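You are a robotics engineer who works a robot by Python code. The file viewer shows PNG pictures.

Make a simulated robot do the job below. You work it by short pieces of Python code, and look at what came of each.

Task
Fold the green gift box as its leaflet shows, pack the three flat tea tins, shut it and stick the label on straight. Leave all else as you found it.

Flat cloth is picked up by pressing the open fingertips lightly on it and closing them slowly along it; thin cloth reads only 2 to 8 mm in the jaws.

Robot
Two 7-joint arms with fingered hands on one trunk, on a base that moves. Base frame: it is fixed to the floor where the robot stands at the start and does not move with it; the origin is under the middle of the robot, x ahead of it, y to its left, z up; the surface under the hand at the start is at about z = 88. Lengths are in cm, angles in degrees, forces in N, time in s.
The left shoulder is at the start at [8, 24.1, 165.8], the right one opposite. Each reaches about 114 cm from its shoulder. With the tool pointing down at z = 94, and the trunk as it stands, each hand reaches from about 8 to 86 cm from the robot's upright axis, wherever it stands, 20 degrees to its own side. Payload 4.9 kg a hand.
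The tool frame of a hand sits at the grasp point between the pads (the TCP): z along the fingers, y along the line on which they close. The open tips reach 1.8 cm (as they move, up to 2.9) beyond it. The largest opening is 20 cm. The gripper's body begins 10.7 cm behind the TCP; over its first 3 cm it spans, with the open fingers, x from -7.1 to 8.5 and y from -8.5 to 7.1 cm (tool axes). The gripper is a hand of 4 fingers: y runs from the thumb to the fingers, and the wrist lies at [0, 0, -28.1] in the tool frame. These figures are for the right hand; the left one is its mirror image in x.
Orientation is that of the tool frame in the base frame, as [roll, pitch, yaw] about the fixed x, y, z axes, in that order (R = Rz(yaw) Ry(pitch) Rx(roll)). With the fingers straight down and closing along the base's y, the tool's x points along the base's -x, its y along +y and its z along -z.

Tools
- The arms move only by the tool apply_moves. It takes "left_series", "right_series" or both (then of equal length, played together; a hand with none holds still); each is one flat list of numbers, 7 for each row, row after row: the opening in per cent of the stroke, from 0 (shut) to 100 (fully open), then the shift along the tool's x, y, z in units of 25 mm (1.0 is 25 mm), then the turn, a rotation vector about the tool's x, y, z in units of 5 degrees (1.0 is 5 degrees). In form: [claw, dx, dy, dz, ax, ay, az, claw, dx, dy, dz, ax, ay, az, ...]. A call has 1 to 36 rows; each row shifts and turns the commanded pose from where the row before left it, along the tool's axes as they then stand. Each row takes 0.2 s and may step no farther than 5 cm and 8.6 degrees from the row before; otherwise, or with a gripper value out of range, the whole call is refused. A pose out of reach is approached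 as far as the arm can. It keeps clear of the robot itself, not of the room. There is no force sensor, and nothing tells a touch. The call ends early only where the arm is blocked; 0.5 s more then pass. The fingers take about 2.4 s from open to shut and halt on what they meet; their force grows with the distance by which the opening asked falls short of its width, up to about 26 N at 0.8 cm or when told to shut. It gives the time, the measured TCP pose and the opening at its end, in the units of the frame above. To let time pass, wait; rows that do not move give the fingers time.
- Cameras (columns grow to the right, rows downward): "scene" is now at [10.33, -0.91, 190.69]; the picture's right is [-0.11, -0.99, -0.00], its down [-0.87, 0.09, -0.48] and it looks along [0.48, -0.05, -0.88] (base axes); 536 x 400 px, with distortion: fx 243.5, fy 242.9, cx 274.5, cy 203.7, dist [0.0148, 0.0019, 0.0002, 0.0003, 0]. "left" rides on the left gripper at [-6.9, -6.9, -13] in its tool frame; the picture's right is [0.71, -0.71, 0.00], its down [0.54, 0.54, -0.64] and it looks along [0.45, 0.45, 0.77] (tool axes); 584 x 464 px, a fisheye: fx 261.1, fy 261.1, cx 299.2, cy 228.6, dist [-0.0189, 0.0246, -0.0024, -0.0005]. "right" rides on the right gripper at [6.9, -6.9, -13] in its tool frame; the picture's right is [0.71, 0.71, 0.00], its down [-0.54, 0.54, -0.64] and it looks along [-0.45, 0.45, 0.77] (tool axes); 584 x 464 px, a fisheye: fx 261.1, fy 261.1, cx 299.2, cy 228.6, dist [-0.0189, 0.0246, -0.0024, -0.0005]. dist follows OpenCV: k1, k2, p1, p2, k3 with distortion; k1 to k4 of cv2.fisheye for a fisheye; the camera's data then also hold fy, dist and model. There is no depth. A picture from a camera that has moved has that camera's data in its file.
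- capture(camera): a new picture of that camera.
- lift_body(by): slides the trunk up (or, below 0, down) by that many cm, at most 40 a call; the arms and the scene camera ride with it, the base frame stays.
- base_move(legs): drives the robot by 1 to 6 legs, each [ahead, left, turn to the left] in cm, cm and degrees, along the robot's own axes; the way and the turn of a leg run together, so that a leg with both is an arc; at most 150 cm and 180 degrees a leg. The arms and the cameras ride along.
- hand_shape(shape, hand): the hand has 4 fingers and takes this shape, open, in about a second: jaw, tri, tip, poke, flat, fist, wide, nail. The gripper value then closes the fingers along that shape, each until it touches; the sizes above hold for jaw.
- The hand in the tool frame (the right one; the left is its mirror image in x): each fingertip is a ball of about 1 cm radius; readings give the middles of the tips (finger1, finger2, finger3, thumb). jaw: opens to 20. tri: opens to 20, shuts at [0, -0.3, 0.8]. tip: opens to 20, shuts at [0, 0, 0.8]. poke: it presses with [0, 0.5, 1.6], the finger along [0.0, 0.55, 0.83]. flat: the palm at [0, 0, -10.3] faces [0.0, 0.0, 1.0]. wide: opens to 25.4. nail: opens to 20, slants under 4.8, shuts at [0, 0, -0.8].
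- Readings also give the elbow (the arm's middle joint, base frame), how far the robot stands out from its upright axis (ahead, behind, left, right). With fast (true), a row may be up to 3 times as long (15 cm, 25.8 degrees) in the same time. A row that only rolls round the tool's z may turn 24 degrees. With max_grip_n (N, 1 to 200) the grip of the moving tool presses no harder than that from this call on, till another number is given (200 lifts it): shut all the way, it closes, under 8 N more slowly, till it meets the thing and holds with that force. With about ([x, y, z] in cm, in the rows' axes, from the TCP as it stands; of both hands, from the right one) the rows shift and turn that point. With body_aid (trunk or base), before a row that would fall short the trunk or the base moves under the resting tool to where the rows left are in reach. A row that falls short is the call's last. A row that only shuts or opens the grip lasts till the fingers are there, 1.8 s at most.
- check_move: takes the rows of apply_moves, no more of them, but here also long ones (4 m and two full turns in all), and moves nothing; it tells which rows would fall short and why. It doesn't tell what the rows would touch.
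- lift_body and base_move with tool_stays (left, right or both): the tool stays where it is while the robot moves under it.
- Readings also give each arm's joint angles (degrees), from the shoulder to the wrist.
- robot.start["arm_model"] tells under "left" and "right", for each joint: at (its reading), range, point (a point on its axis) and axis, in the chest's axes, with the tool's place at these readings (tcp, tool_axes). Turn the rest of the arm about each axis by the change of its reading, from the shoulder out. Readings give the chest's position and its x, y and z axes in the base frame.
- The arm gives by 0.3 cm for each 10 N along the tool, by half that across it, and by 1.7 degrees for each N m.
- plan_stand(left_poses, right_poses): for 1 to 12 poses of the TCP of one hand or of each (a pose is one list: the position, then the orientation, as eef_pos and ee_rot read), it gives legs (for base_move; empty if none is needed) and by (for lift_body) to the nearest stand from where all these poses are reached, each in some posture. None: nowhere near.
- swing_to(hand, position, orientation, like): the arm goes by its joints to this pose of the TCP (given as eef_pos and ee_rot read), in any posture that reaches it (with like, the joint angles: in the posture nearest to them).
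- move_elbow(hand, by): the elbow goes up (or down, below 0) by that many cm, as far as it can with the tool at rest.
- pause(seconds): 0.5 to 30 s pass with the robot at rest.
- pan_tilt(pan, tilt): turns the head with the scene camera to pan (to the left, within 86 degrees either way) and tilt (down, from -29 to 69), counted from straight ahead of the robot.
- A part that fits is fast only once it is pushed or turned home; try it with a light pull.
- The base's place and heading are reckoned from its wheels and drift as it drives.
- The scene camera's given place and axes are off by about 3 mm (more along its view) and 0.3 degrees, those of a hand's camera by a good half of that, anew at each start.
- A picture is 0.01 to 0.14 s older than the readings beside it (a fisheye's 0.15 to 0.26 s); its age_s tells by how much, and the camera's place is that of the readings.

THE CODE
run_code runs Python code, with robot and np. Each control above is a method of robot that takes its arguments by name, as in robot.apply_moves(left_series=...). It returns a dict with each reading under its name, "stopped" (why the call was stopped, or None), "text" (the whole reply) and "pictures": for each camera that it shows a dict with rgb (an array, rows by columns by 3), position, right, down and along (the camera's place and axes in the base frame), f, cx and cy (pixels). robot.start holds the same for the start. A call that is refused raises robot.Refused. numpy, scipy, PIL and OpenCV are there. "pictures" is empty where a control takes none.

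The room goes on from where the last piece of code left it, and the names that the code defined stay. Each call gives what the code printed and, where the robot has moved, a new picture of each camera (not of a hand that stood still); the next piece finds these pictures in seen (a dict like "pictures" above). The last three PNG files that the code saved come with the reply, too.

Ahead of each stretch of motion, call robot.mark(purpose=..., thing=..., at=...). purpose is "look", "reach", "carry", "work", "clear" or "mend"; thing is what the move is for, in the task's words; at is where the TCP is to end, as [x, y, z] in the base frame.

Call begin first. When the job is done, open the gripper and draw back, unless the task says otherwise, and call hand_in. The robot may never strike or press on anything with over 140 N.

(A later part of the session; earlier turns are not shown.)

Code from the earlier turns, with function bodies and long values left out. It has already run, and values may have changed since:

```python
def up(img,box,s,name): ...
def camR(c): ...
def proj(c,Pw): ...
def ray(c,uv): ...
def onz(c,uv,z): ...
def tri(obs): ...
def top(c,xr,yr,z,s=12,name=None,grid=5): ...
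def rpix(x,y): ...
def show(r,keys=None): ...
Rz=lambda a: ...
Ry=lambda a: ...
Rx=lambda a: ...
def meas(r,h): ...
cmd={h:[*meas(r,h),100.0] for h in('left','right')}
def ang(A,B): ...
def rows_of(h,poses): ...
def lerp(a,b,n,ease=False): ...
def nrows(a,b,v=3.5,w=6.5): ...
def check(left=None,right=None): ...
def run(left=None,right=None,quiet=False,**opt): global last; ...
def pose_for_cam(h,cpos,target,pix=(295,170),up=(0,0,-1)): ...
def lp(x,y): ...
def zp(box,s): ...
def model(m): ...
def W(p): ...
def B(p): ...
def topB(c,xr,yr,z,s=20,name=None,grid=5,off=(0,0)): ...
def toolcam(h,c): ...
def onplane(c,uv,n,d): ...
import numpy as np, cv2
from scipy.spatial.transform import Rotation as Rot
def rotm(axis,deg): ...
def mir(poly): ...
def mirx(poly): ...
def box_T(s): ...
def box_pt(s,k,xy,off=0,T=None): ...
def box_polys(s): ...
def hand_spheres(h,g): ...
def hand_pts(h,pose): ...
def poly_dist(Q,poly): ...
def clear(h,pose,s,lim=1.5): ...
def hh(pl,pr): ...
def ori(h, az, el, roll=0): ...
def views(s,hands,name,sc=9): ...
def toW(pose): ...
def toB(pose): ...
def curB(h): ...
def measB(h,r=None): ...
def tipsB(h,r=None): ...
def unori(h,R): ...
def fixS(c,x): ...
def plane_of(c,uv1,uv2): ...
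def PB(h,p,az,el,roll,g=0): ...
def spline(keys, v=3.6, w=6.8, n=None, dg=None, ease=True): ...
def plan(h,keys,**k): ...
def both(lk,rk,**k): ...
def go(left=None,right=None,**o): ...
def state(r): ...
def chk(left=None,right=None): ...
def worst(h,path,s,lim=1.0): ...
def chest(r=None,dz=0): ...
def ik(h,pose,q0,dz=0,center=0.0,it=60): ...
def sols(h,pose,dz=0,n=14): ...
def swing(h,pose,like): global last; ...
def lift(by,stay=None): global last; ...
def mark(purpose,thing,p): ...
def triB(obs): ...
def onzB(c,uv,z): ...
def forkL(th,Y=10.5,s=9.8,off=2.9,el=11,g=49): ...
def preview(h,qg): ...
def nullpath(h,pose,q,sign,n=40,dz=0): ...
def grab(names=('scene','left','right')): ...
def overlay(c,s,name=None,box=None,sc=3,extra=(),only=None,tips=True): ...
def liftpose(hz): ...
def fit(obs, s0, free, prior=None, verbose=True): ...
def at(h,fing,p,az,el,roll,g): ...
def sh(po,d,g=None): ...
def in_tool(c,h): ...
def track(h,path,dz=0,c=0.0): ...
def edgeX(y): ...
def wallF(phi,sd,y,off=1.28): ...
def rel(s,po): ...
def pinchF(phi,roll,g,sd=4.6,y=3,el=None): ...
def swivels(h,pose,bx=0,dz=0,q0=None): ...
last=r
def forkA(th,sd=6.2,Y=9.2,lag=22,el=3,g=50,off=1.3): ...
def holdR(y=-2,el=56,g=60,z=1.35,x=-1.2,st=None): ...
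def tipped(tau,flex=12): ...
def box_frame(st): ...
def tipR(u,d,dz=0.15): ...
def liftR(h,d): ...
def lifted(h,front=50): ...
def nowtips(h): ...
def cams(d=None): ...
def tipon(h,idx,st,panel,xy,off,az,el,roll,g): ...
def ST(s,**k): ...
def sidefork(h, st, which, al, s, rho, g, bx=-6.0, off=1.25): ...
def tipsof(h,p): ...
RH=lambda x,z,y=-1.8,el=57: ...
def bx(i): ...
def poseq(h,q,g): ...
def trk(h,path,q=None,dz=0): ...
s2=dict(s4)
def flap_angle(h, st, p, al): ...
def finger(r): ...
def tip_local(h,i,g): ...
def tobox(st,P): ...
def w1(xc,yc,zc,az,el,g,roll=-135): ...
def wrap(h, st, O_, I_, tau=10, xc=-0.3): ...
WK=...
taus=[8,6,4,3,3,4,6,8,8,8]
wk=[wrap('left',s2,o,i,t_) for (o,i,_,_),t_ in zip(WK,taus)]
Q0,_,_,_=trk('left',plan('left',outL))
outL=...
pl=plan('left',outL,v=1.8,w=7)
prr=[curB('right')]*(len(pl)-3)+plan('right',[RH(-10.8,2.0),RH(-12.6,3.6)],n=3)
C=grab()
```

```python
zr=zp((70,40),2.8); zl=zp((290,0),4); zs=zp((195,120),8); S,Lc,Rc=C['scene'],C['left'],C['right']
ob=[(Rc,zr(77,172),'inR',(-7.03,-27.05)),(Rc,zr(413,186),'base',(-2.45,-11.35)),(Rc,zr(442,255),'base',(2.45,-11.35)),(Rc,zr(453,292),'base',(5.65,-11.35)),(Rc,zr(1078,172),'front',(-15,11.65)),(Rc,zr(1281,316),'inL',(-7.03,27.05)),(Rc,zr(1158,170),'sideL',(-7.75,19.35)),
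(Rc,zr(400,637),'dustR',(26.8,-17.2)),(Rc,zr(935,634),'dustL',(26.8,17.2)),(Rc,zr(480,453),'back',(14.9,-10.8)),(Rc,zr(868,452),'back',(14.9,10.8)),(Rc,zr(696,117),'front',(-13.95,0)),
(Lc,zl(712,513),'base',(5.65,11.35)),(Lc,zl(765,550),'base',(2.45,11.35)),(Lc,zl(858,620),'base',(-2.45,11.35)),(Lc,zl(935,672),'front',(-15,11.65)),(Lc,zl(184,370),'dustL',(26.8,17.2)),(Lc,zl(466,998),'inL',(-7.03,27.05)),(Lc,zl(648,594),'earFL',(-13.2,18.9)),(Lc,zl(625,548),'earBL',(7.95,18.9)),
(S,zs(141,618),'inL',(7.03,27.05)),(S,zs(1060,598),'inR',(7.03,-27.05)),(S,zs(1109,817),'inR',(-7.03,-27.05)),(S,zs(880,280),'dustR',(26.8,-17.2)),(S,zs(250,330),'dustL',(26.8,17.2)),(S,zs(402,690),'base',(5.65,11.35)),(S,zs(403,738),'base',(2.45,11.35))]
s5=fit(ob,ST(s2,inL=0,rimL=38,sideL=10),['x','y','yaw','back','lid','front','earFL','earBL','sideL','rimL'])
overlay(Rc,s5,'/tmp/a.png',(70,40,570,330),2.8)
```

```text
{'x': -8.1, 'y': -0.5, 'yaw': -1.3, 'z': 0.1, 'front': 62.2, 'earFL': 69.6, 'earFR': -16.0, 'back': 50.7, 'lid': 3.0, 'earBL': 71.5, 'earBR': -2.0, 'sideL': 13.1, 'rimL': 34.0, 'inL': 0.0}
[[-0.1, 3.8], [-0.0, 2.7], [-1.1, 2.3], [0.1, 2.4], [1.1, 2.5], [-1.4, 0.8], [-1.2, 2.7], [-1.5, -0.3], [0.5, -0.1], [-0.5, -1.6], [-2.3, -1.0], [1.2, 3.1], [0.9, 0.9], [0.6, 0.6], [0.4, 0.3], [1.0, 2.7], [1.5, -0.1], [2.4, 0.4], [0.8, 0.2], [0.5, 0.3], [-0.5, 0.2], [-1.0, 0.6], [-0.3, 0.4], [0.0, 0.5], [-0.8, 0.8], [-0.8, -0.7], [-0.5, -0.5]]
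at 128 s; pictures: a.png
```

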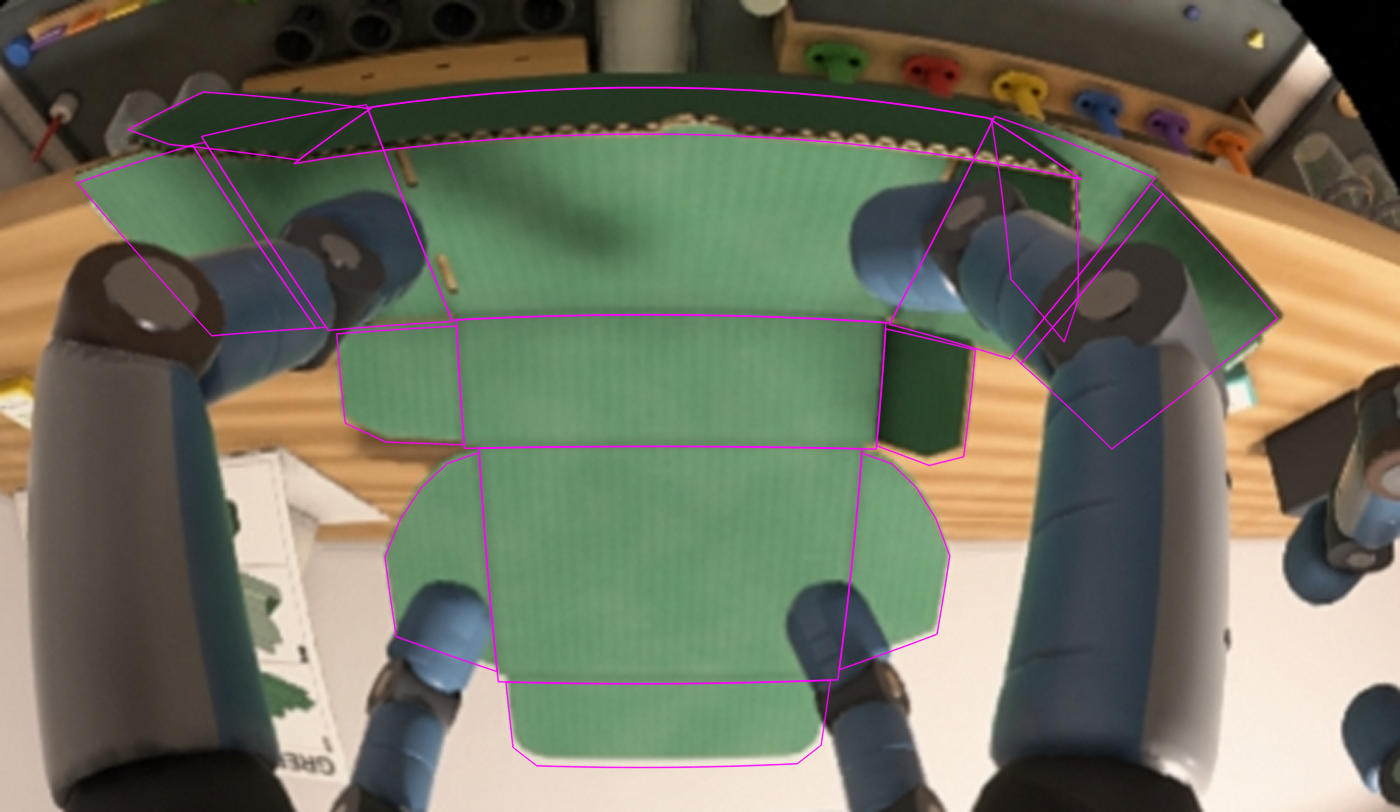

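```python
s2=ST(s5,x=-7.95,y=-0.45,yaw=-1.35,back=52,lid=0,front=62,earFR=-15)
entry=w1(0.5,-14.0,4.1,80,79,127)
startR=curB('right'); startR[2]=127
kr=[PB('right',(-13,-10,15.5),40,72,205,127),w1(0.1,-17.2,10.5,80,78,127),w1(0.4,-15.6,6.5,80,79,127),entry]
prr=spline([startR]+kr,v=2.8,w=5.5); print(len(prr),worst('right',prr,s2,1.0))
Q,E,err,mg=trk('right',prr+[w1(0,-12.7,5.6,79,63,84)]); print(Q[-1].round(0),E[-1].round(0),err,mg)
WK[0]=((27.6,2.3),(25.8,6.2),13,34)
wk=[wrap('left',s2,o,i,t_) for (o,i,_,_),t_ in zip(WK,taus)]
trL=[PB('left',(-19.5,24,16.5),-20,38,45,23),PB('left',(-14.5,29.5,10.5),-55,31,18,21),wk[0]]
pl=plan('left',trL,v=2.8,w=6); print(len(pl),worst('left',pl,s2,1.0))
Q,E,err,mg=trk('left',pl+spline(wk)); print(Q[len(pl)].round(0),Q[-1].round(0),E[-1].round(0),err,mg,abs(np.diff(Q,axis=0)).max())
print(min(hh(a_,b_) for a_,b_ in zip(pl,prr)))
chk(pl+wk)
```

```text
13 {'earFR': (0.15, 9, 12), 'front': (0.23, 9, 12), 'earBR': (0.44, 39, 12), 'inR': (0.26, 55, 12), 'table': (0.49, 55, 12)}
[ -4.   4.  12.  95.  26. -97. -83.] [-52. -19.  28.] 3.090183290797735e-07 7.902903812061751
19 {'inL': (0.68, 54, 18), 'table': (0.9, 9, 18)}
[ 35.  12. -10.  65.  64. -99.  22.] [  9.   7. -34.  93.  -1. -93.  69.] [-49.  28.  29.] 8.079584940195026e-07 14.608479057678494 12.3770949293382
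7.4
left hand would fall short: row 24, 25, 26, 27, 28, 29 (row 24: joint 1 at its end (1 is at the shoulder); short by 0.6 cm and 7.0 degrees; another posture of the arm reaches the last pose; with body_aid the robot looks for a place from which the rows are in reach)
left fingertips at the last pose, as now bent (base frame): [[63.1, 6.9, 90.7], [62.1, 11.8, 90.8], [57.3, 10.8, 90.1], [58.3, 6.0, 89.9]]
at 128 s; pictures: scene
```

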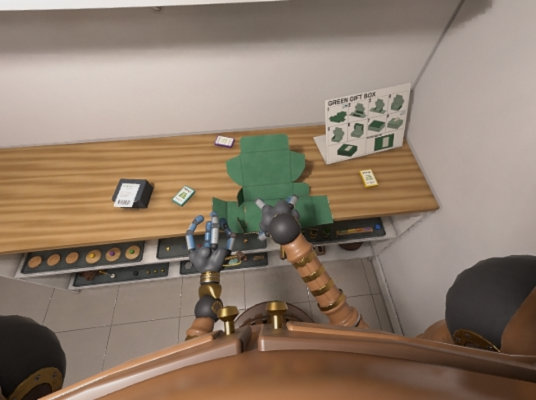

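```python
for azm,elm in((-20,46),(-20,54),(-10,40),(-10,50),(-3,35),(-3,45),(5,35),(-30,45)):
    trL=[PB('left',(-19.5,24,16.5),azm,elm,45,23),PB('left',(-14.5,29.5,10.5),-55,(elm+27)/2,18,21),wk[0]]
    pl=plan('left',trL,v=2.8,w=6.5)
    Q,E,err,mg=trk('left',pl+spline(wk))
    t_=check([toW(p) for p in pl+wk],None)
    print(azm,elm,len(pl),Q[len(pl)].round(0),Q[-1].round(0),round(mg),t_[:110])
```

```text
-20 46 18 [ 53.  14. -36.  65.  72. -95.  24.] [ 31.  10. -60.  93.   3. -92.  74.] 12 left hand would fall short: row 10, 11, 12, 13, 14, 15, 16, 17, 18, 19, 20, 21, 23, 24, 25, 26, 27, 28 (row 10
-20 54 20 [ 71.  20. -65.  65.  84. -86.  26.] [ 44.  23. -86.  93.  16. -90.  88.] 10 left hand would fall short: row 8, 9, 10, 11, 12, 13, 14, 15, 16, 17, 18, 19, 20, 21, 22, 23, 24, 25, 26, 27, 
-10 40 19 [ 50.  13. -31.  65.  70. -95.  24.] [ 27.   9. -55.  93.   2. -93.  73.] 13 left hand would fall short: row 12, 13, 14, 15, 24, 25, 26, 27, 28, 29 (row 12: joint 2, 5 at its end (1 is at
-10 50 20 [ 70.  20. -65.  65.  84. -87.  26.] [ 44.  23. -86.  93.  16. -90.  88.] 7 left hand would fall short: row 9, 10, 11, 12, 13, 14, 15, 16, 17, 18, 19, 20, 21, 22, 25, 26, 27, 28, 29, 30 
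-3 35 19 [ 47.  13. -26.  65.  69. -96.  23.] [ 23.   8. -50.  93.   1. -93.  72.] 11 left hand would fall short: row 24, 25, 26, 27, 28, 29 (row 24: joint 1 at its end (1 is at the shoulder); sho
-3 45 20 [ 67.  18. -57.  65.  80. -89.  25.] [ 43.  18. -80.  93.  12. -91.  83.] 5 left hand would fall short: row 12, 13, 14, 15, 16, 17, 18, 19, 25, 26, 27, 28, 29, 30 (row 12: joint 2, 5 at 
5 35 21 [ 54.  14. -37.  65.  72. -94.  24.] [ 32.  11. -61.  93.   4. -92.  75.] 6 left hand would fall short: row 26, 27, 28, 29, 30, 31 (row 26: joint 1 at its end (1 is at the shoulder); sho
-30 45 18 [ 41.  12. -18.  65.  66. -98.  23.] [ 16.   7. -42.  93.  -0. -93.  70.] 12 left hand would fall short: row 9, 10, 11, 12, 13, 14, 15, 16, 17, 18, 19, 20, 21, 22, 23, 24, 25, 26, 27, 28
at 128 s; pictures: scene
```

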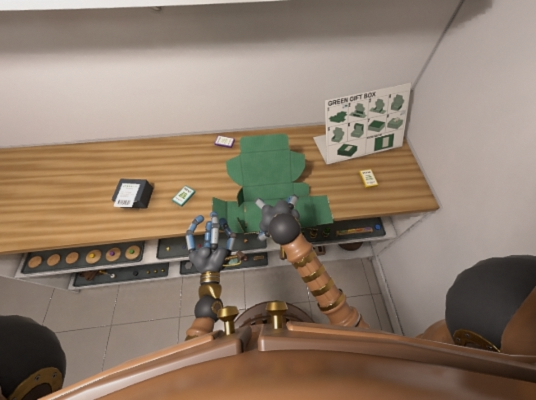

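```python
for azm,elm in((-20,14),(-20,20),(-20,24),(-20,28),(-20,32),(-20,35),(-10,18),(-10,24),(-10,30),(-3,25)):
    trL=[PB('left',(-19.5,24,16.5),azm,elm,45,23),PB('left',(-14.5,29.5,10.5),-55,(elm+27)/2+2,18,21),wk[0]]
    pl=plan('left',trL,v=2.8,w=6.5)
    Q,E,err,mg=trk('left',pl+spline(wk))
    t_=check([toW(p) for p in pl+wk],None)
    print(azm,elm,len(pl),Q[len(pl)].round(0),Q[-1].round(0),round(mg),t_[:130])
```

```text
-20 14 16 [-107.  -60.   46.   67.  -12.   49.  172.] [-107.  -16.   90.   98.   10.  -92.   83.] 0 left hand would fall short: row 15, 16, 17, 18, 19, 20, 21, 22, 23, 24, 25, 26 (row 15: joint 1, 7 at its end (1 is at the shoulde
-20 20 16 [-105.  -25.  103.   65.   92.  -81.   26.] [-107.  -16.   90.   98.   10.  -92.   83.] 0 left hand would fall short: row 21, 22, 23, 24, 25, 26 (row 21: joint 1 at its end (1 is at the shoulder); short by 0.7 cm and 8.0
-20 24 16 [  -6.   15.   47.   65.   46. -108.   16.] [-43.   6.  24.  93.  -7. -92.  63.] 7 every row is in reach
left fingertips at the last pose, as now bent (base frame): [[63.1, 7.0, 90.7], [62.1, 11.8, 90.8], [57.4, 1
-20 28 17 [   8.   13.   25.   65.   54. -104.   19.] [-22.   6.   1.  93.  -5. -92.  65.] 11 every row is in reach
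left fingertips at the last pose, as now bent (base frame): [[63.1, 6.9, 90.6], [62.1, 11.8, 90.8], [57.4, 1
-20 32 17 [  20.   12.    9.   65.   59. -102.   20.] [ -8.   6. -15.  93.  -3. -92.  67.] 13 every row is in reach
left fingertips at the last pose, as now bent (base frame): [[63.1, 6.9, 90.6], [62.1, 11.8, 90.8], [57.4, 1
-20 35 17 [  28.   12.   -1.   65.   61. -100.   21.] [  1.   6. -25.  93.  -2. -93.  68.] 15 left hand would fall short: row 11, 12, 22, 23, 24, 25, 26, 27 (row 11: joint 2, 5 at its end (1 is at the shoulder); short by 1.5
-10 18 17 [ -15.   19.   63.   65.   37. -111.   12.] [-63.   8.  46.  93. -10. -92.  60.] 4 left hand would fall short: row 22, 23, 24, 25, 26, 27 (row 22: joint 1 at its end (1 is at the shoulder); short by 0.7 cm and 8.0
-10 24 17 [  12.   12.   20.   65.   56. -104.   19.] [-18.   6.  -4.  93.  -4. -92.  66.] 11 left hand would fall short: row 22, 23, 24, 25, 26, 27 (row 22: joint 1 at its end (1 is at the shoulder); short by 0.7 cm and 8.0
-10 30 18 [  28.   12.   -2.   65.   62. -100.   21.] [  2.   6. -26.  93.  -2. -93.  68.] 15 left hand would fall short: row 23, 24, 25, 26, 27, 28 (row 23: joint 1 at its end (1 is at the shoulder); short by 0.6 cm and 7.0
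-3 25 18 [  25.   12.    3.   65.   61. -101.   21.] [ -2.   6. -22.  93.  -3. -93.  68.] 14 left hand would fall short: row 23, 24, 25, 26, 27, 28 (row 23: joint 1 at its end (1 is at the shoulder); short by 0.7 cm and 8.0
at 128 s; pictures: scene
```

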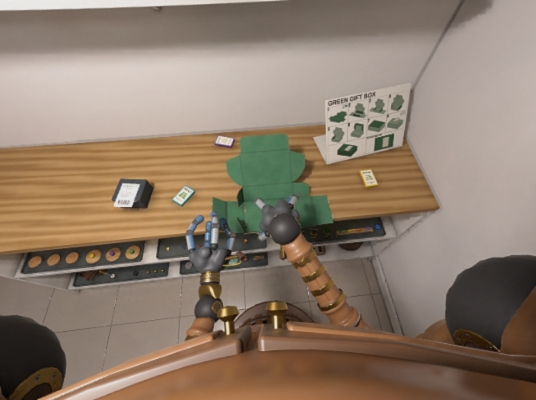

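```python
GS={'left':1.0,'right':1.0}
def rows_of(h,poses):
    p,R,g=cmd[h]; out=[]
    for (p2,R2,g2) in poses:
        d=R.T@(np.array(p2)-p)/2.5; w=np.degrees(Rot.from_matrix(R.T@R2).as_rotvec())/5
        out+= [float(np.clip(g2*GS[h],0,100))]+[float(x) for x in d]+[float(x) for x in w]
        p,R=np.array(p2,float),R2
    return out
trL=[PB('left',(-19.5,24,16.5),-20,28,45,23),PB('left',(-14.5,29.5,10.5),-55,29.5,18,21),wk[0]]
pl=plan('left',trL,v=2.8,w=6.5)
mark('reach','green gift box: right end of front and back walls',entry[0])
last=robot.hand_shape(shape='wide',hand='right'); GS['right']=20/25.4; cmd['right'][2]=127
print(last['right_fingertips'],last['right_finger_gap'])
state(last)
prr=plan('right',kr[:2],n=len(pl)); 
print(check([toW(p) for p in pl],[toW(p) for p in prr])[:100])
r=go(left=pl,right=prr)
print(tobox(s2,tipsB('right')).round(1))
```

```text
[[13.76, 0.05, -0.82], [0.0, 13.74, -0.81], [-13.78, -0.03, -0.84], [-0.04, -12.81, -0.48]] 21.4
t 128.9 stopped None chest z 160.66
left [-18.59  21.37  20.18] [-1.5 -0.3 68.2] gap 4.95 err [ 0.03  0.12 -0.18] 0.3 elbow [-83.  34.  36.] q [-10.1, -40.5, -6.6, 113.3, 39.7, 23.4, 24.9]
right [-17.45  -1.79  16.39] [  -1.4   57.2 -180. ] gap 21.4 err [-0.03 -0.1  -0.03] 0.3 elbow [-68. -21.  29.] q [-19.9, -16.9, -12.0, 128.1, -19.7, -82.6, -16.7]
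every row is in reach
left fingertips at the last pose, as now bent (base frame): [[59.7, 23.5, 94.5
t 133.9 stopped None chest z 160.81
left [-7.54 27.1   4.41] [-82.6  24.6   3.7] gap 4.23 err [ 0.17  0.13 -0.17] 0.1 elbow [-44.  31.  30.] q [-4.2, 13.8, 42.9, 65.9, 48.7, -107.5, 16.3]
right [ -8.21 -17.63   9.58] [  80.1   77.9 -133.6] gap 25.44 err [ 0.01 -0.15 -0.11] 0.3 elbow [-50. -19.  29.] q [-4.6, 5.9, 9.4, 101.8, 11.6, -106.1, -81.3]
[[-13.4 -15.   10.5]
 [  2.5  -4.   13.4]
 [ 13.7 -19.7  10.4]
 [ -2.1 -30.5   7.9]]
at 134 s; pictures: scene, right, left
```

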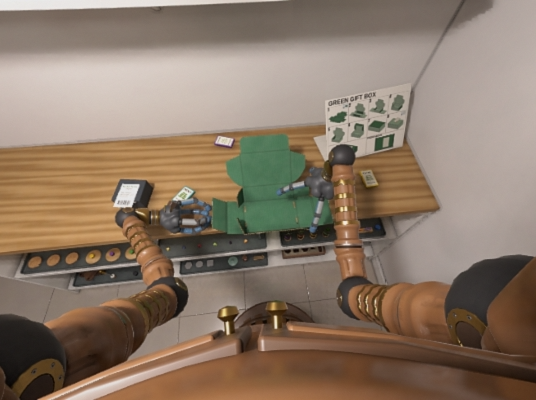

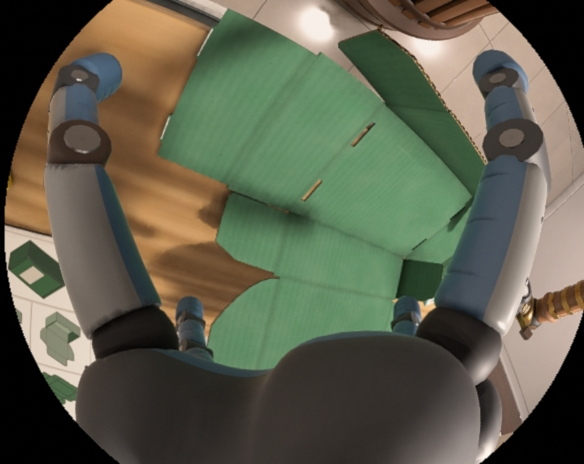

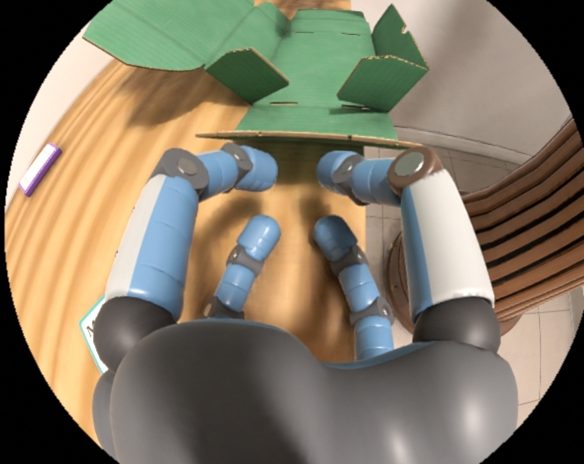

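```python
C=grab()
overlay(C['right'],s2,'/tmp/a.png',(120,0,520,380),3)
overlay(C['left'],s2,'/tmp/b.png',(70,0,450,190),3.6)
zr=zp((120,0),3)
```

```text
at 134 s; pictures: a.png, b.png
```

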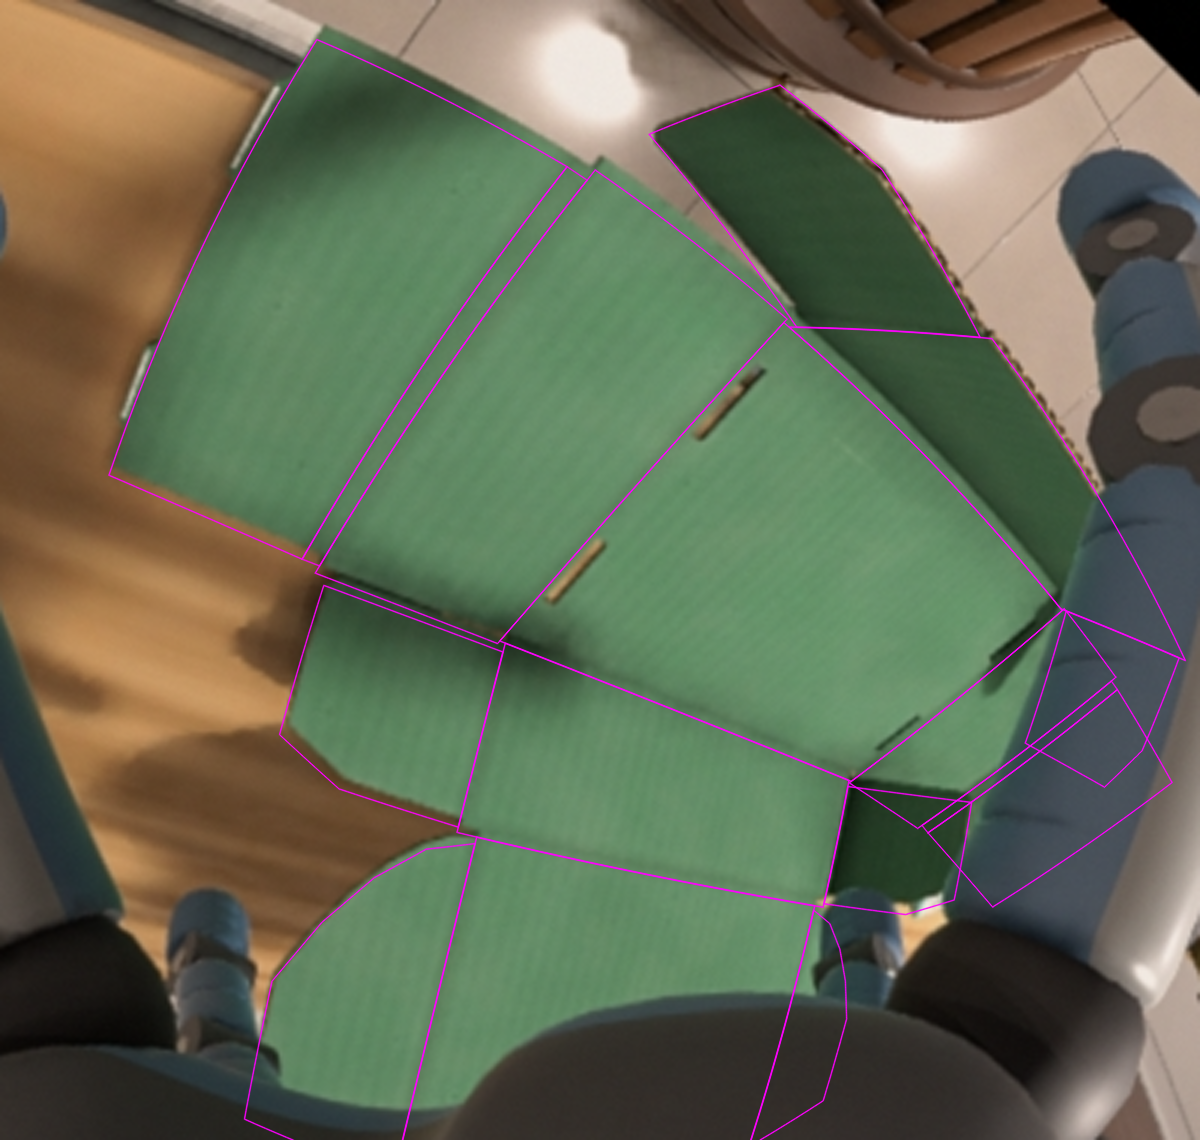

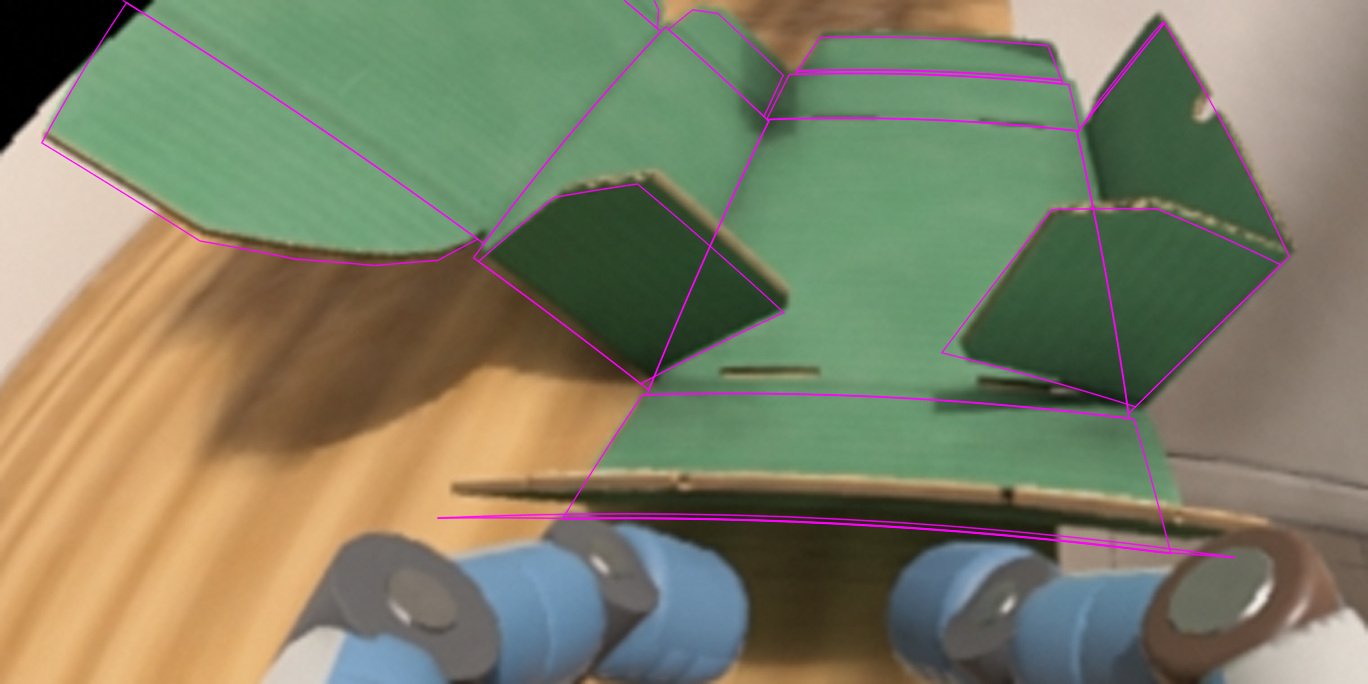

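```python
s2.update(x=-8.15,y=-0.4)
entry=w1(0.5,-14.2,4.15,80,79,127)
kc=[w1(0.4,-13.9,4.9,80,76,117),w1(0.15,-13.4,5.5,80,71,103),w1(0,-13.0,5.9,79,66,91),w1(0,-12.9,5.75,79,63.5,85),w1(0,-12.9,5.0,79,63.5,85)]
for p,(b_,f_) in zip(kc,[(63,68),(73,77),(82,82),(86,86),(86,86)]): print(tobox(s2,tipsof('right',p)).round(1).tolist(),clear('right',p,ST(s2,back=b_,front=f_),0.8))
p1=plan('right',[w1(0.4,-15.6,6.5,80,79,127),entry],v=1.8)
p2=spline([entry]+kc,v=0.8,w=2.5,dg=4.5); print(len(p1),len(p2))
mark('work','green gift box: hold front and back walls upright',kc[-1][0])
r=go(right=p1+p2)
print(tobox(s2,tipsB('right')).round(1))
```

```text
[[-12.1, -11.7, 4.9], [2.5, -1.8, 8.0], [12.9, -16.1, 4.9], [-1.7, -26.0, 1.8]] {'front': (0.46, 9), 'earBR': (0.59, 39), 'earFR': (0.31, 11), 'inR': (0.59, 55)}
[[-11.0, -11.4, 5.5], [2.0, -2.9, 9.2], [11.3, -15.4, 5.5], [-1.7, -23.9, 1.8]] {'front': (0.61, 11), 'dustR': (0.48, 35), 'earBR': (0.3, 39), 'earFR': (0.51, 11), 'inR': (0.58, 55)}
[[-9.9, -11.1, 5.9], [1.8, -3.9, 10.0], [9.9, -14.9, 5.9], [-1.8, -22.1, 1.8]] {'front': (0.41, 13), 'dustR': (0.09, 33), 'earBR': (0.15, 40), 'earFR': (0.42, 12), 'inR': (0.55, 55), 'table': (0.79, 55)}
[[-9.3, -11.1, 5.8], [1.6, -4.6, 10.0], [9.3, -14.7, 5.8], [-1.6, -21.2, 1.5]] {'front': (0.25, 13), 'dustR': (0.15, 33), 'earBR': (0.12, 40), 'earFR': (0.37, 13), 'rimR': (0.76, 55), 'inR': (0.27, 55), 'table': (0.51, 55)}
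[[-9.3, -11.1, 5.0], [1.6, -4.6, 9.2], [9.3, -14.7, 5.0], [-1.6, -21.2, 0.8]] {'front': (0.3, 13), 'dustR': (0.51, 33), 'earBR': (0.15, 39), 'earFR': (0.41, 13), 'rimR': (0.3, 55), 'inR': (-0.48, 55), 'table': (-0.24, 55)}
5 12
t 137.7 stopped None chest z 160.8
left [-7.78 27.17  4.43] [-82.6  24.5   3.8] gap 4.23 err [-0.06  0.2  -0.15] 0.2 elbow [-44.  31.  30.] q [-4.1, 13.9, 42.9, 65.6, 48.5, -107.5, 16.2]
right [ -8.5  -13.76   5.98] [  78.2   64.9 -134.5] gap 16.54 err [ 0.03 -0.12  0.26] 1.4 elbow [-52. -20.  28.] q [-3.5, 3.1, 10.8, 97.0, 24.8, -97.6, -82.2]
[[ -9.4 -11.3   5.3]
 [  1.6  -4.7   9.2]
 [  9.8 -15.    5.4]
 [ -1.6 -21.3   1.4]]
at 138 s; pictures: scene, right
```

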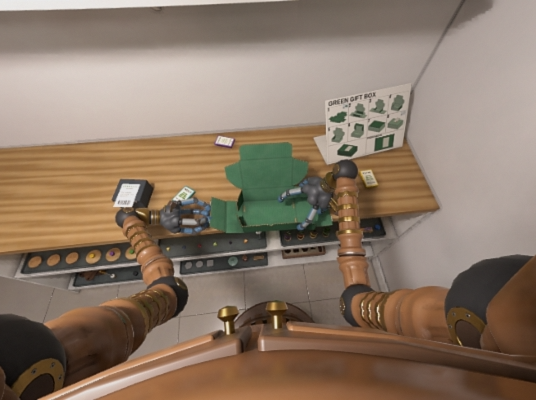

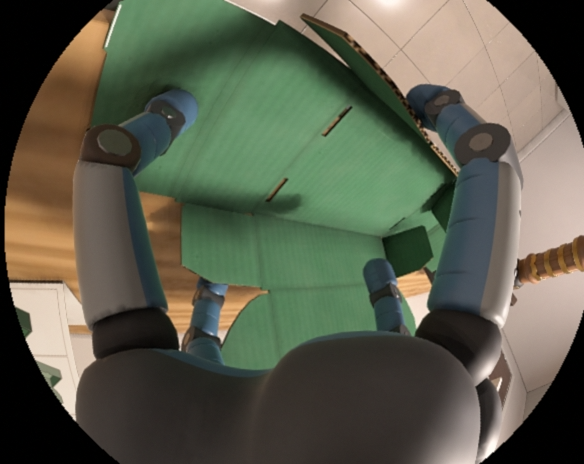

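```python
C=grab()
print(tobox(s2,nowtips('right')).round(1))
sb=ST(s2,back=86,front=86)
overlay(C['right'],sb,'/tmp/a.png',(100,0,540,380),2.8)
overlay(C['left'],sb,'/tmp/b.png',(130,0,450,190),4)
overlay(C['scene'],sb,'/tmp/c.png',(195,120,345,245),8)
```

```text
[[ -9.5 -11.2   5. ]
 [  1.5  -4.7   9.2]
 [  9.2 -14.7   4.9]
 [ -1.7 -21.1   0.8]]
at 138 s; pictures: scene, right, a.png, b.png, c.png
```

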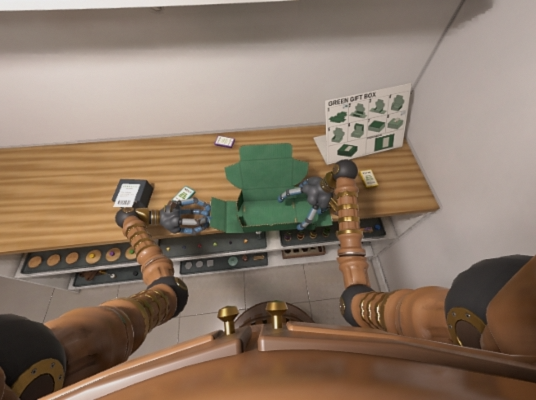

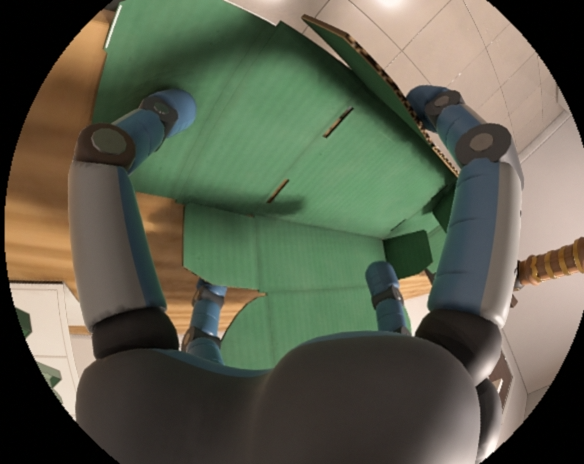

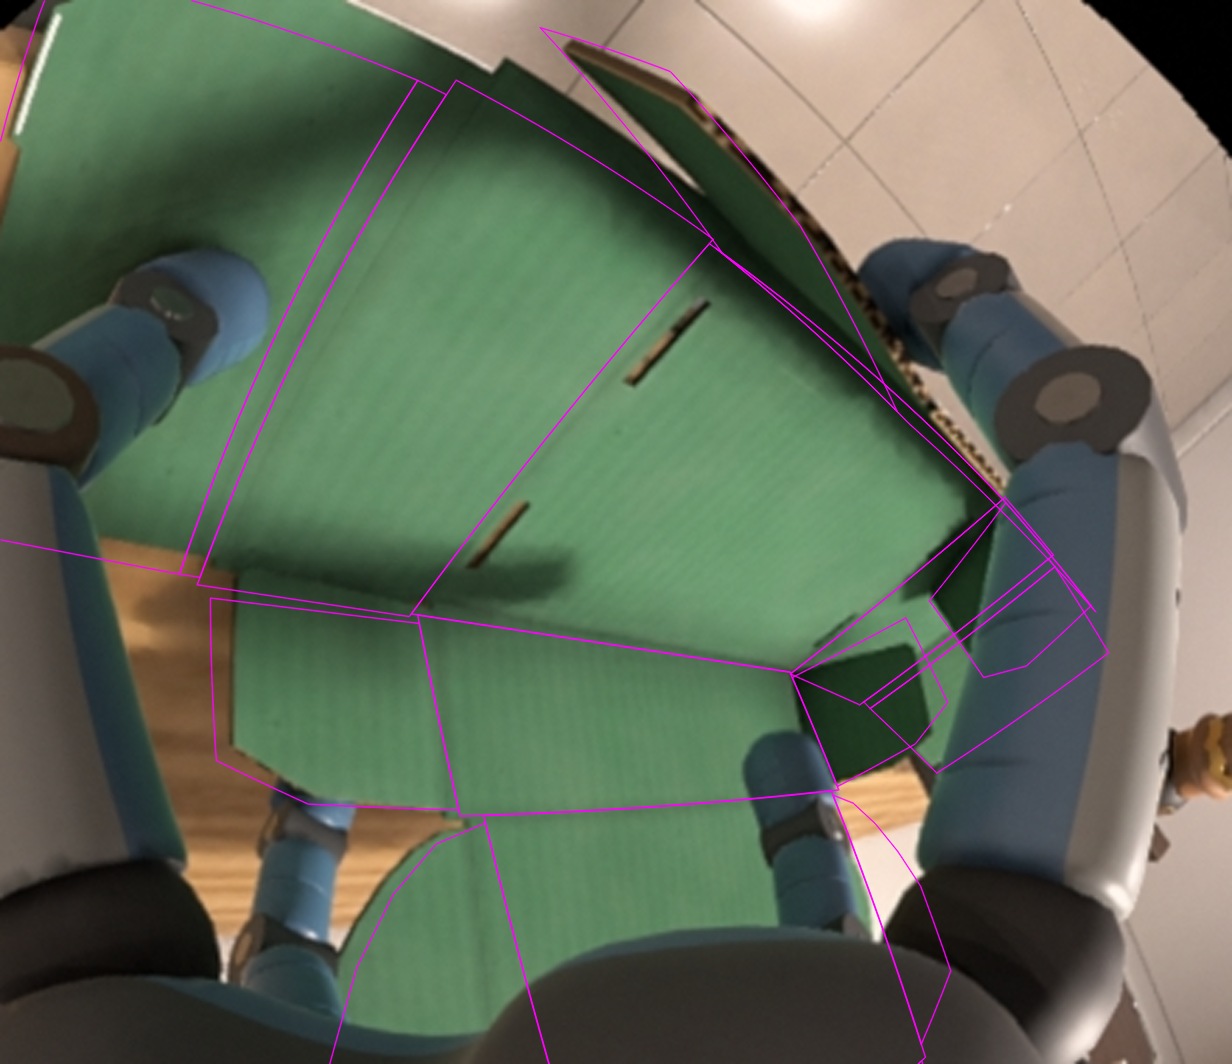

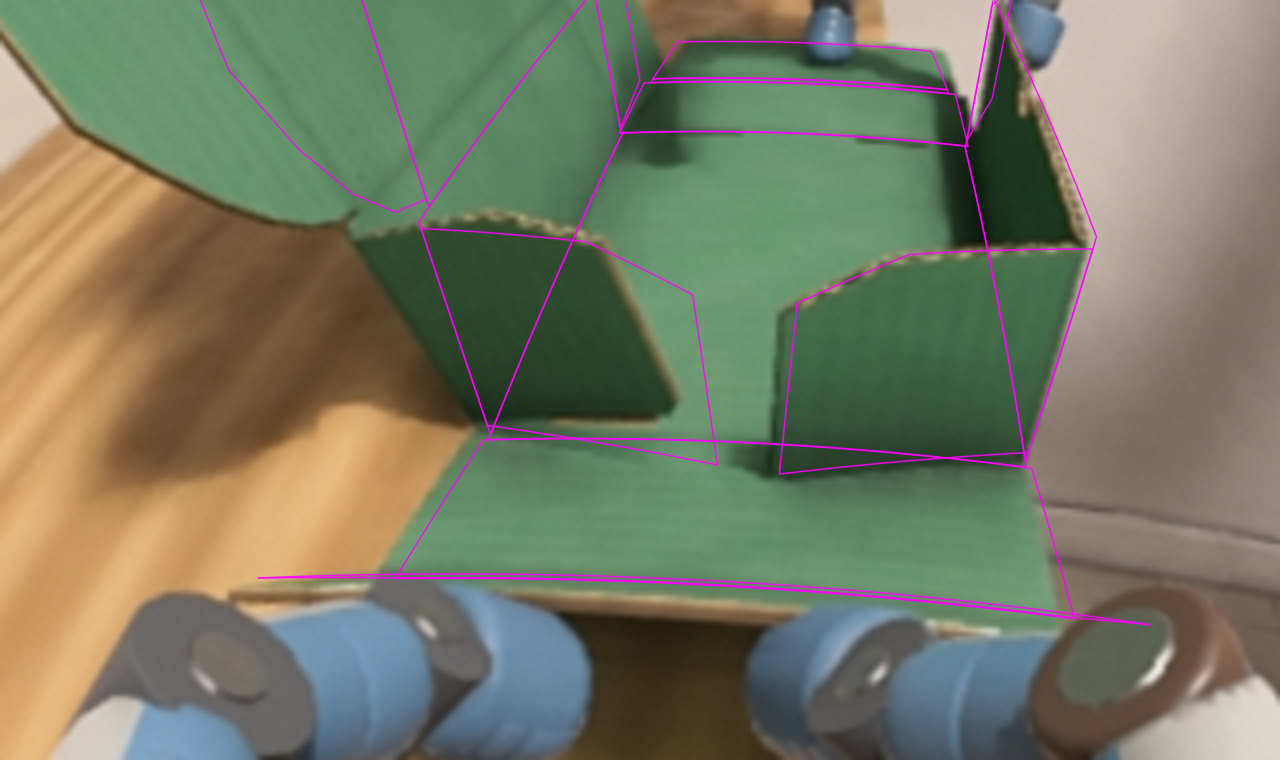

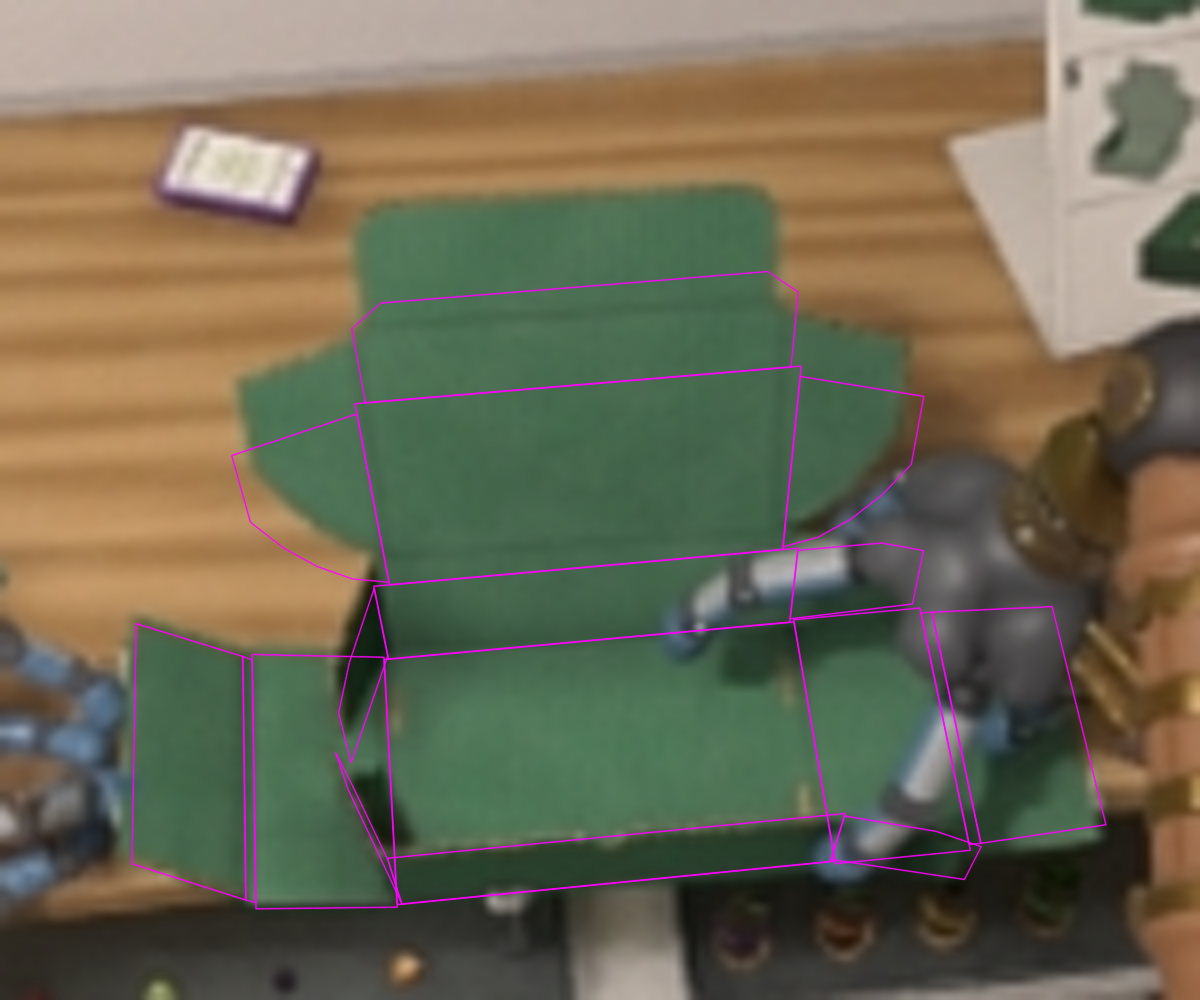

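```python
zr=zp((100,0),2.8); zl=zp((130,0),4); zs=zp((195,120),8); S,Lc,Rc=C['scene'],C['left'],C['right']
ob=[(Rc,zr(505,59),'sideR',(-7.75,-19.35)),(Rc,zr(708,302),'base',(-5.65,-11.35)),(Rc,zr(628,382),'base',(-2.45,-11.35)),(Rc,zr(526,504),'base',(2.45,-11.35)),(Rc,zr(471,568),'base',(5.65,-11.35)),(Rc,zr(233,746),'earBR',(13.2,-18.9)),(Rc,zr(463,820),'back',(14.9,-10.8)),(Rc,zr(570,44),'earFR',(-7.95,-18.9)),(Rc,zr(688,95),'earFR',(-13.2,-18.9)),
(Lc,zl(352,213),'back',(14.9,10.8)),(Lc,zl(1090,243),'front',(-15,11.65)),(Lc,zl(675,408),'earBL',(7.95,18.9)),(Lc,zl(774,475),'earFL',(-7.95,18.9)),(Lc,zl(779,313),'earFL',(-13.2,18.9)),(Lc,zl(230,596),'inL',(7.03,27.05)),(Lc,zl(75,127),'dustL',(21.4,17.2)),(Lc,zl(476,428),'sideL',(7.75,11.9)),
(S,zs(137,616),'inL',(7.03,27.05)),(S,zs(1098,841),'inR',(-7.03,-27.05)),(S,zs(910,345),'dustR',(26.8,-17.2)),(S,zs(237,381),'dustL',(26.8,17.2)),(S,zs(395,692),'base',(5.65,11.35)),(S,zs(397,735),'base',(2.45,11.35)),(S,zs(783,662),'base',(5.65,-11.35)),(S,zs(790,705),'base',(2.45,-11.35)),(S,zs(612,841),'front',(-14.2,0))]
s5=fit(ob,ST(s2,back=75,front=86),['x','y','yaw','back','lid','front','earFL','earBL','earBR','earFR','rimL'])
print(tobox(s5,tipsB('right')).round(1),tobox(s5,nowtips('right')).round(1)); print(clear('right',measB('right'),s5,1))
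```

```text
{'x': -8.4, 'y': -0.0, 'yaw': -3.2, 'z': 0.1, 'front': 87.0, 'earFL': 71.3, 'earFR': -7.7, 'back': 69.4, 'lid': 3.2, 'earBL': 72.2, 'earBR': 11.7, 'sideL': 13.1, 'rimL': 32.5, 'inL': 0.0}
[[1.3, -0.6], [-1.4, -0.9], [-0.5, 0.7], [-1.2, -0.7], [-1.7, 0.2], [0.2, 1.6], [-1.5, 0.6], [-3.5, -1.1], [1.7, 1.2], [0.9, 3.9], [0.0, 0.8], [2.6, 0.8], [-1.6, 1.4], [0.1, -0.7], [-0.5, -0.1], [0.7, 4.6], [0.6, 3.4], [-0.7, 0.0], [0.2, 0.5], [-0.1, 0.1], [-0.2, 0.4], [-0.4, -0.7], [-0.5, 0.2], [0.6, -0.1], [0.5, 0.7], [-0.8, 0.4]]
[[ -8.8 -12.    5.3]
 [  2.1  -4.9   9.2]
 [ 10.6 -15.    5.4]
 [ -0.6 -21.7   1.4]] [[ -8.8 -11.8   5. ]
 [  1.9  -5.    9.2]
 [  9.9 -14.7   4.9]
 [ -0.7 -21.5   0.8]]
{'front': (-0.46, 13), 'earBR': (-0.24, 39), 'earFR': (-0.58, 13), 'rimR': (0.95, 55), 'inR': (0.08, 55), 'table': (0.32, 55)}
at 138 s; pictures: scene
```

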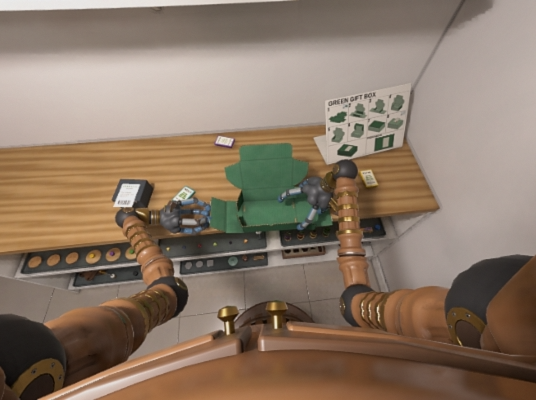

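```python
s2=ST(s5,back=72,lid=0)
st=ST(s2,back=85,front=86,earBR=20,earFR=-3)
for xc,yc,zc,az,el,g_ in[(-0.25,-13.0,5.2,84,58,76),(-0.3,-13.2,5.2,83,58,76),(-0.3,-13.0,5.45,82,56,76),(-0.3,-13.2,4.9,81,60,76)]:
    p=w1(xc,yc,zc,az,el,g_); print(tobox(s2,tipsof('right',p)).round(1).tolist(),clear('right',p,st,0.8))
```

```text
[[-8.8, -12.1, 5.2], [0.5, -5.7, 9.8], [8.3, -13.9, 5.2], [-1.0, -20.3, 0.6]] {'front': (-0.12, 13), 'dustR': (0.46, 33), 'earBR': (-0.07, 41), 'earFR': (-0.26, 13), 'sideR': (-0.06, 55), 'rimR': (-0.53, 55), 'inR': (-0.6, 55), 'table': (-0.36, 55)}
[[-8.8, -12.2, 5.2], [0.6, -6.0, 9.8], [8.2, -14.2, 5.2], [-1.2, -20.4, 0.6]] {'front': (-0.07, 13), 'dustR': (0.78, 33), 'earBR': (-0.01, 41), 'earFR': (-0.23, 13), 'sideR': (0.11, 55), 'rimR': (-0.43, 55), 'inR': (-0.6, 55), 'table': (-0.36, 55)}
[[-8.8, -11.8, 5.4], [0.7, -5.9, 10.3], [8.2, -14.2, 5.4], [-1.3, -20.1, 0.6]] {'front': (-0.22, 13), 'earBR': (-0.07, 41), 'earFR': (-0.24, 13), 'sideR': (-0.22, 55), 'rimR': (-0.6, 55), 'inR': (-0.6, 55), 'table': (-0.36, 55)}
[[-8.8, -11.9, 4.9], [0.9, -5.8, 9.2], [8.2, -14.5, 4.9], [-1.5, -20.6, 0.6]] {'front': (-0.2, 13), 'earBR': (0.08, 41), 'earFR': (-0.23, 13), 'sideR': (0.2, 55), 'rimR': (-0.37, 55), 'inR': (-0.64, 55), 'table': (-0.4, 55)}
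at 138 s; pictures: none, as the robot has not moved
```

```python
pRw=w1(-0.45,-13.0,5.35,82,57,76.5)
mark('work','green gift box: hold front and back walls upright',pRw[0])
r=go(right=plan('right',[pRw],n=5)+[pRw])
C=grab()
print(tobox(s2,tipsB('right')).round(1))
overlay(C['right'],st,'/tmp/a.png',(100,0,540,380),2.8)
overlay(C['left'],st,'/tmp/b.png',(130,0,450,190),4)
overlay(C['scene'],st,'/tmp/c.png',(195,120,345,245),8)
```

```text
t 140.0 stopped None chest z 160.85
left [-7.61 27.16  4.38] [-82.5  24.5   3.8] gap 4.23 err [ 0.11  0.19 -0.2 ] 0.1 elbow [-44.  31.  30.] q [-4.2, 13.8, 42.9, 65.8, 48.6, -107.5, 16.2]
right [ -9.54 -13.28   6.38] [  78.    57.8 -135.6] gap 15.21 err [0.15 0.13 0.36] 0.9 elbow [-53. -20.  28.] q [-1.9, 1.4, 12.5, 97.1, 32.4, -97.1, -85.8]
[[ -8.8 -11.6   5.6]
 [  0.7  -5.7  10.3]
 [  9.  -14.3   5.8]
 [ -1.2 -19.6   1.5]]
at 140 s; pictures: scene, right, a.png, b.png, c.png
```

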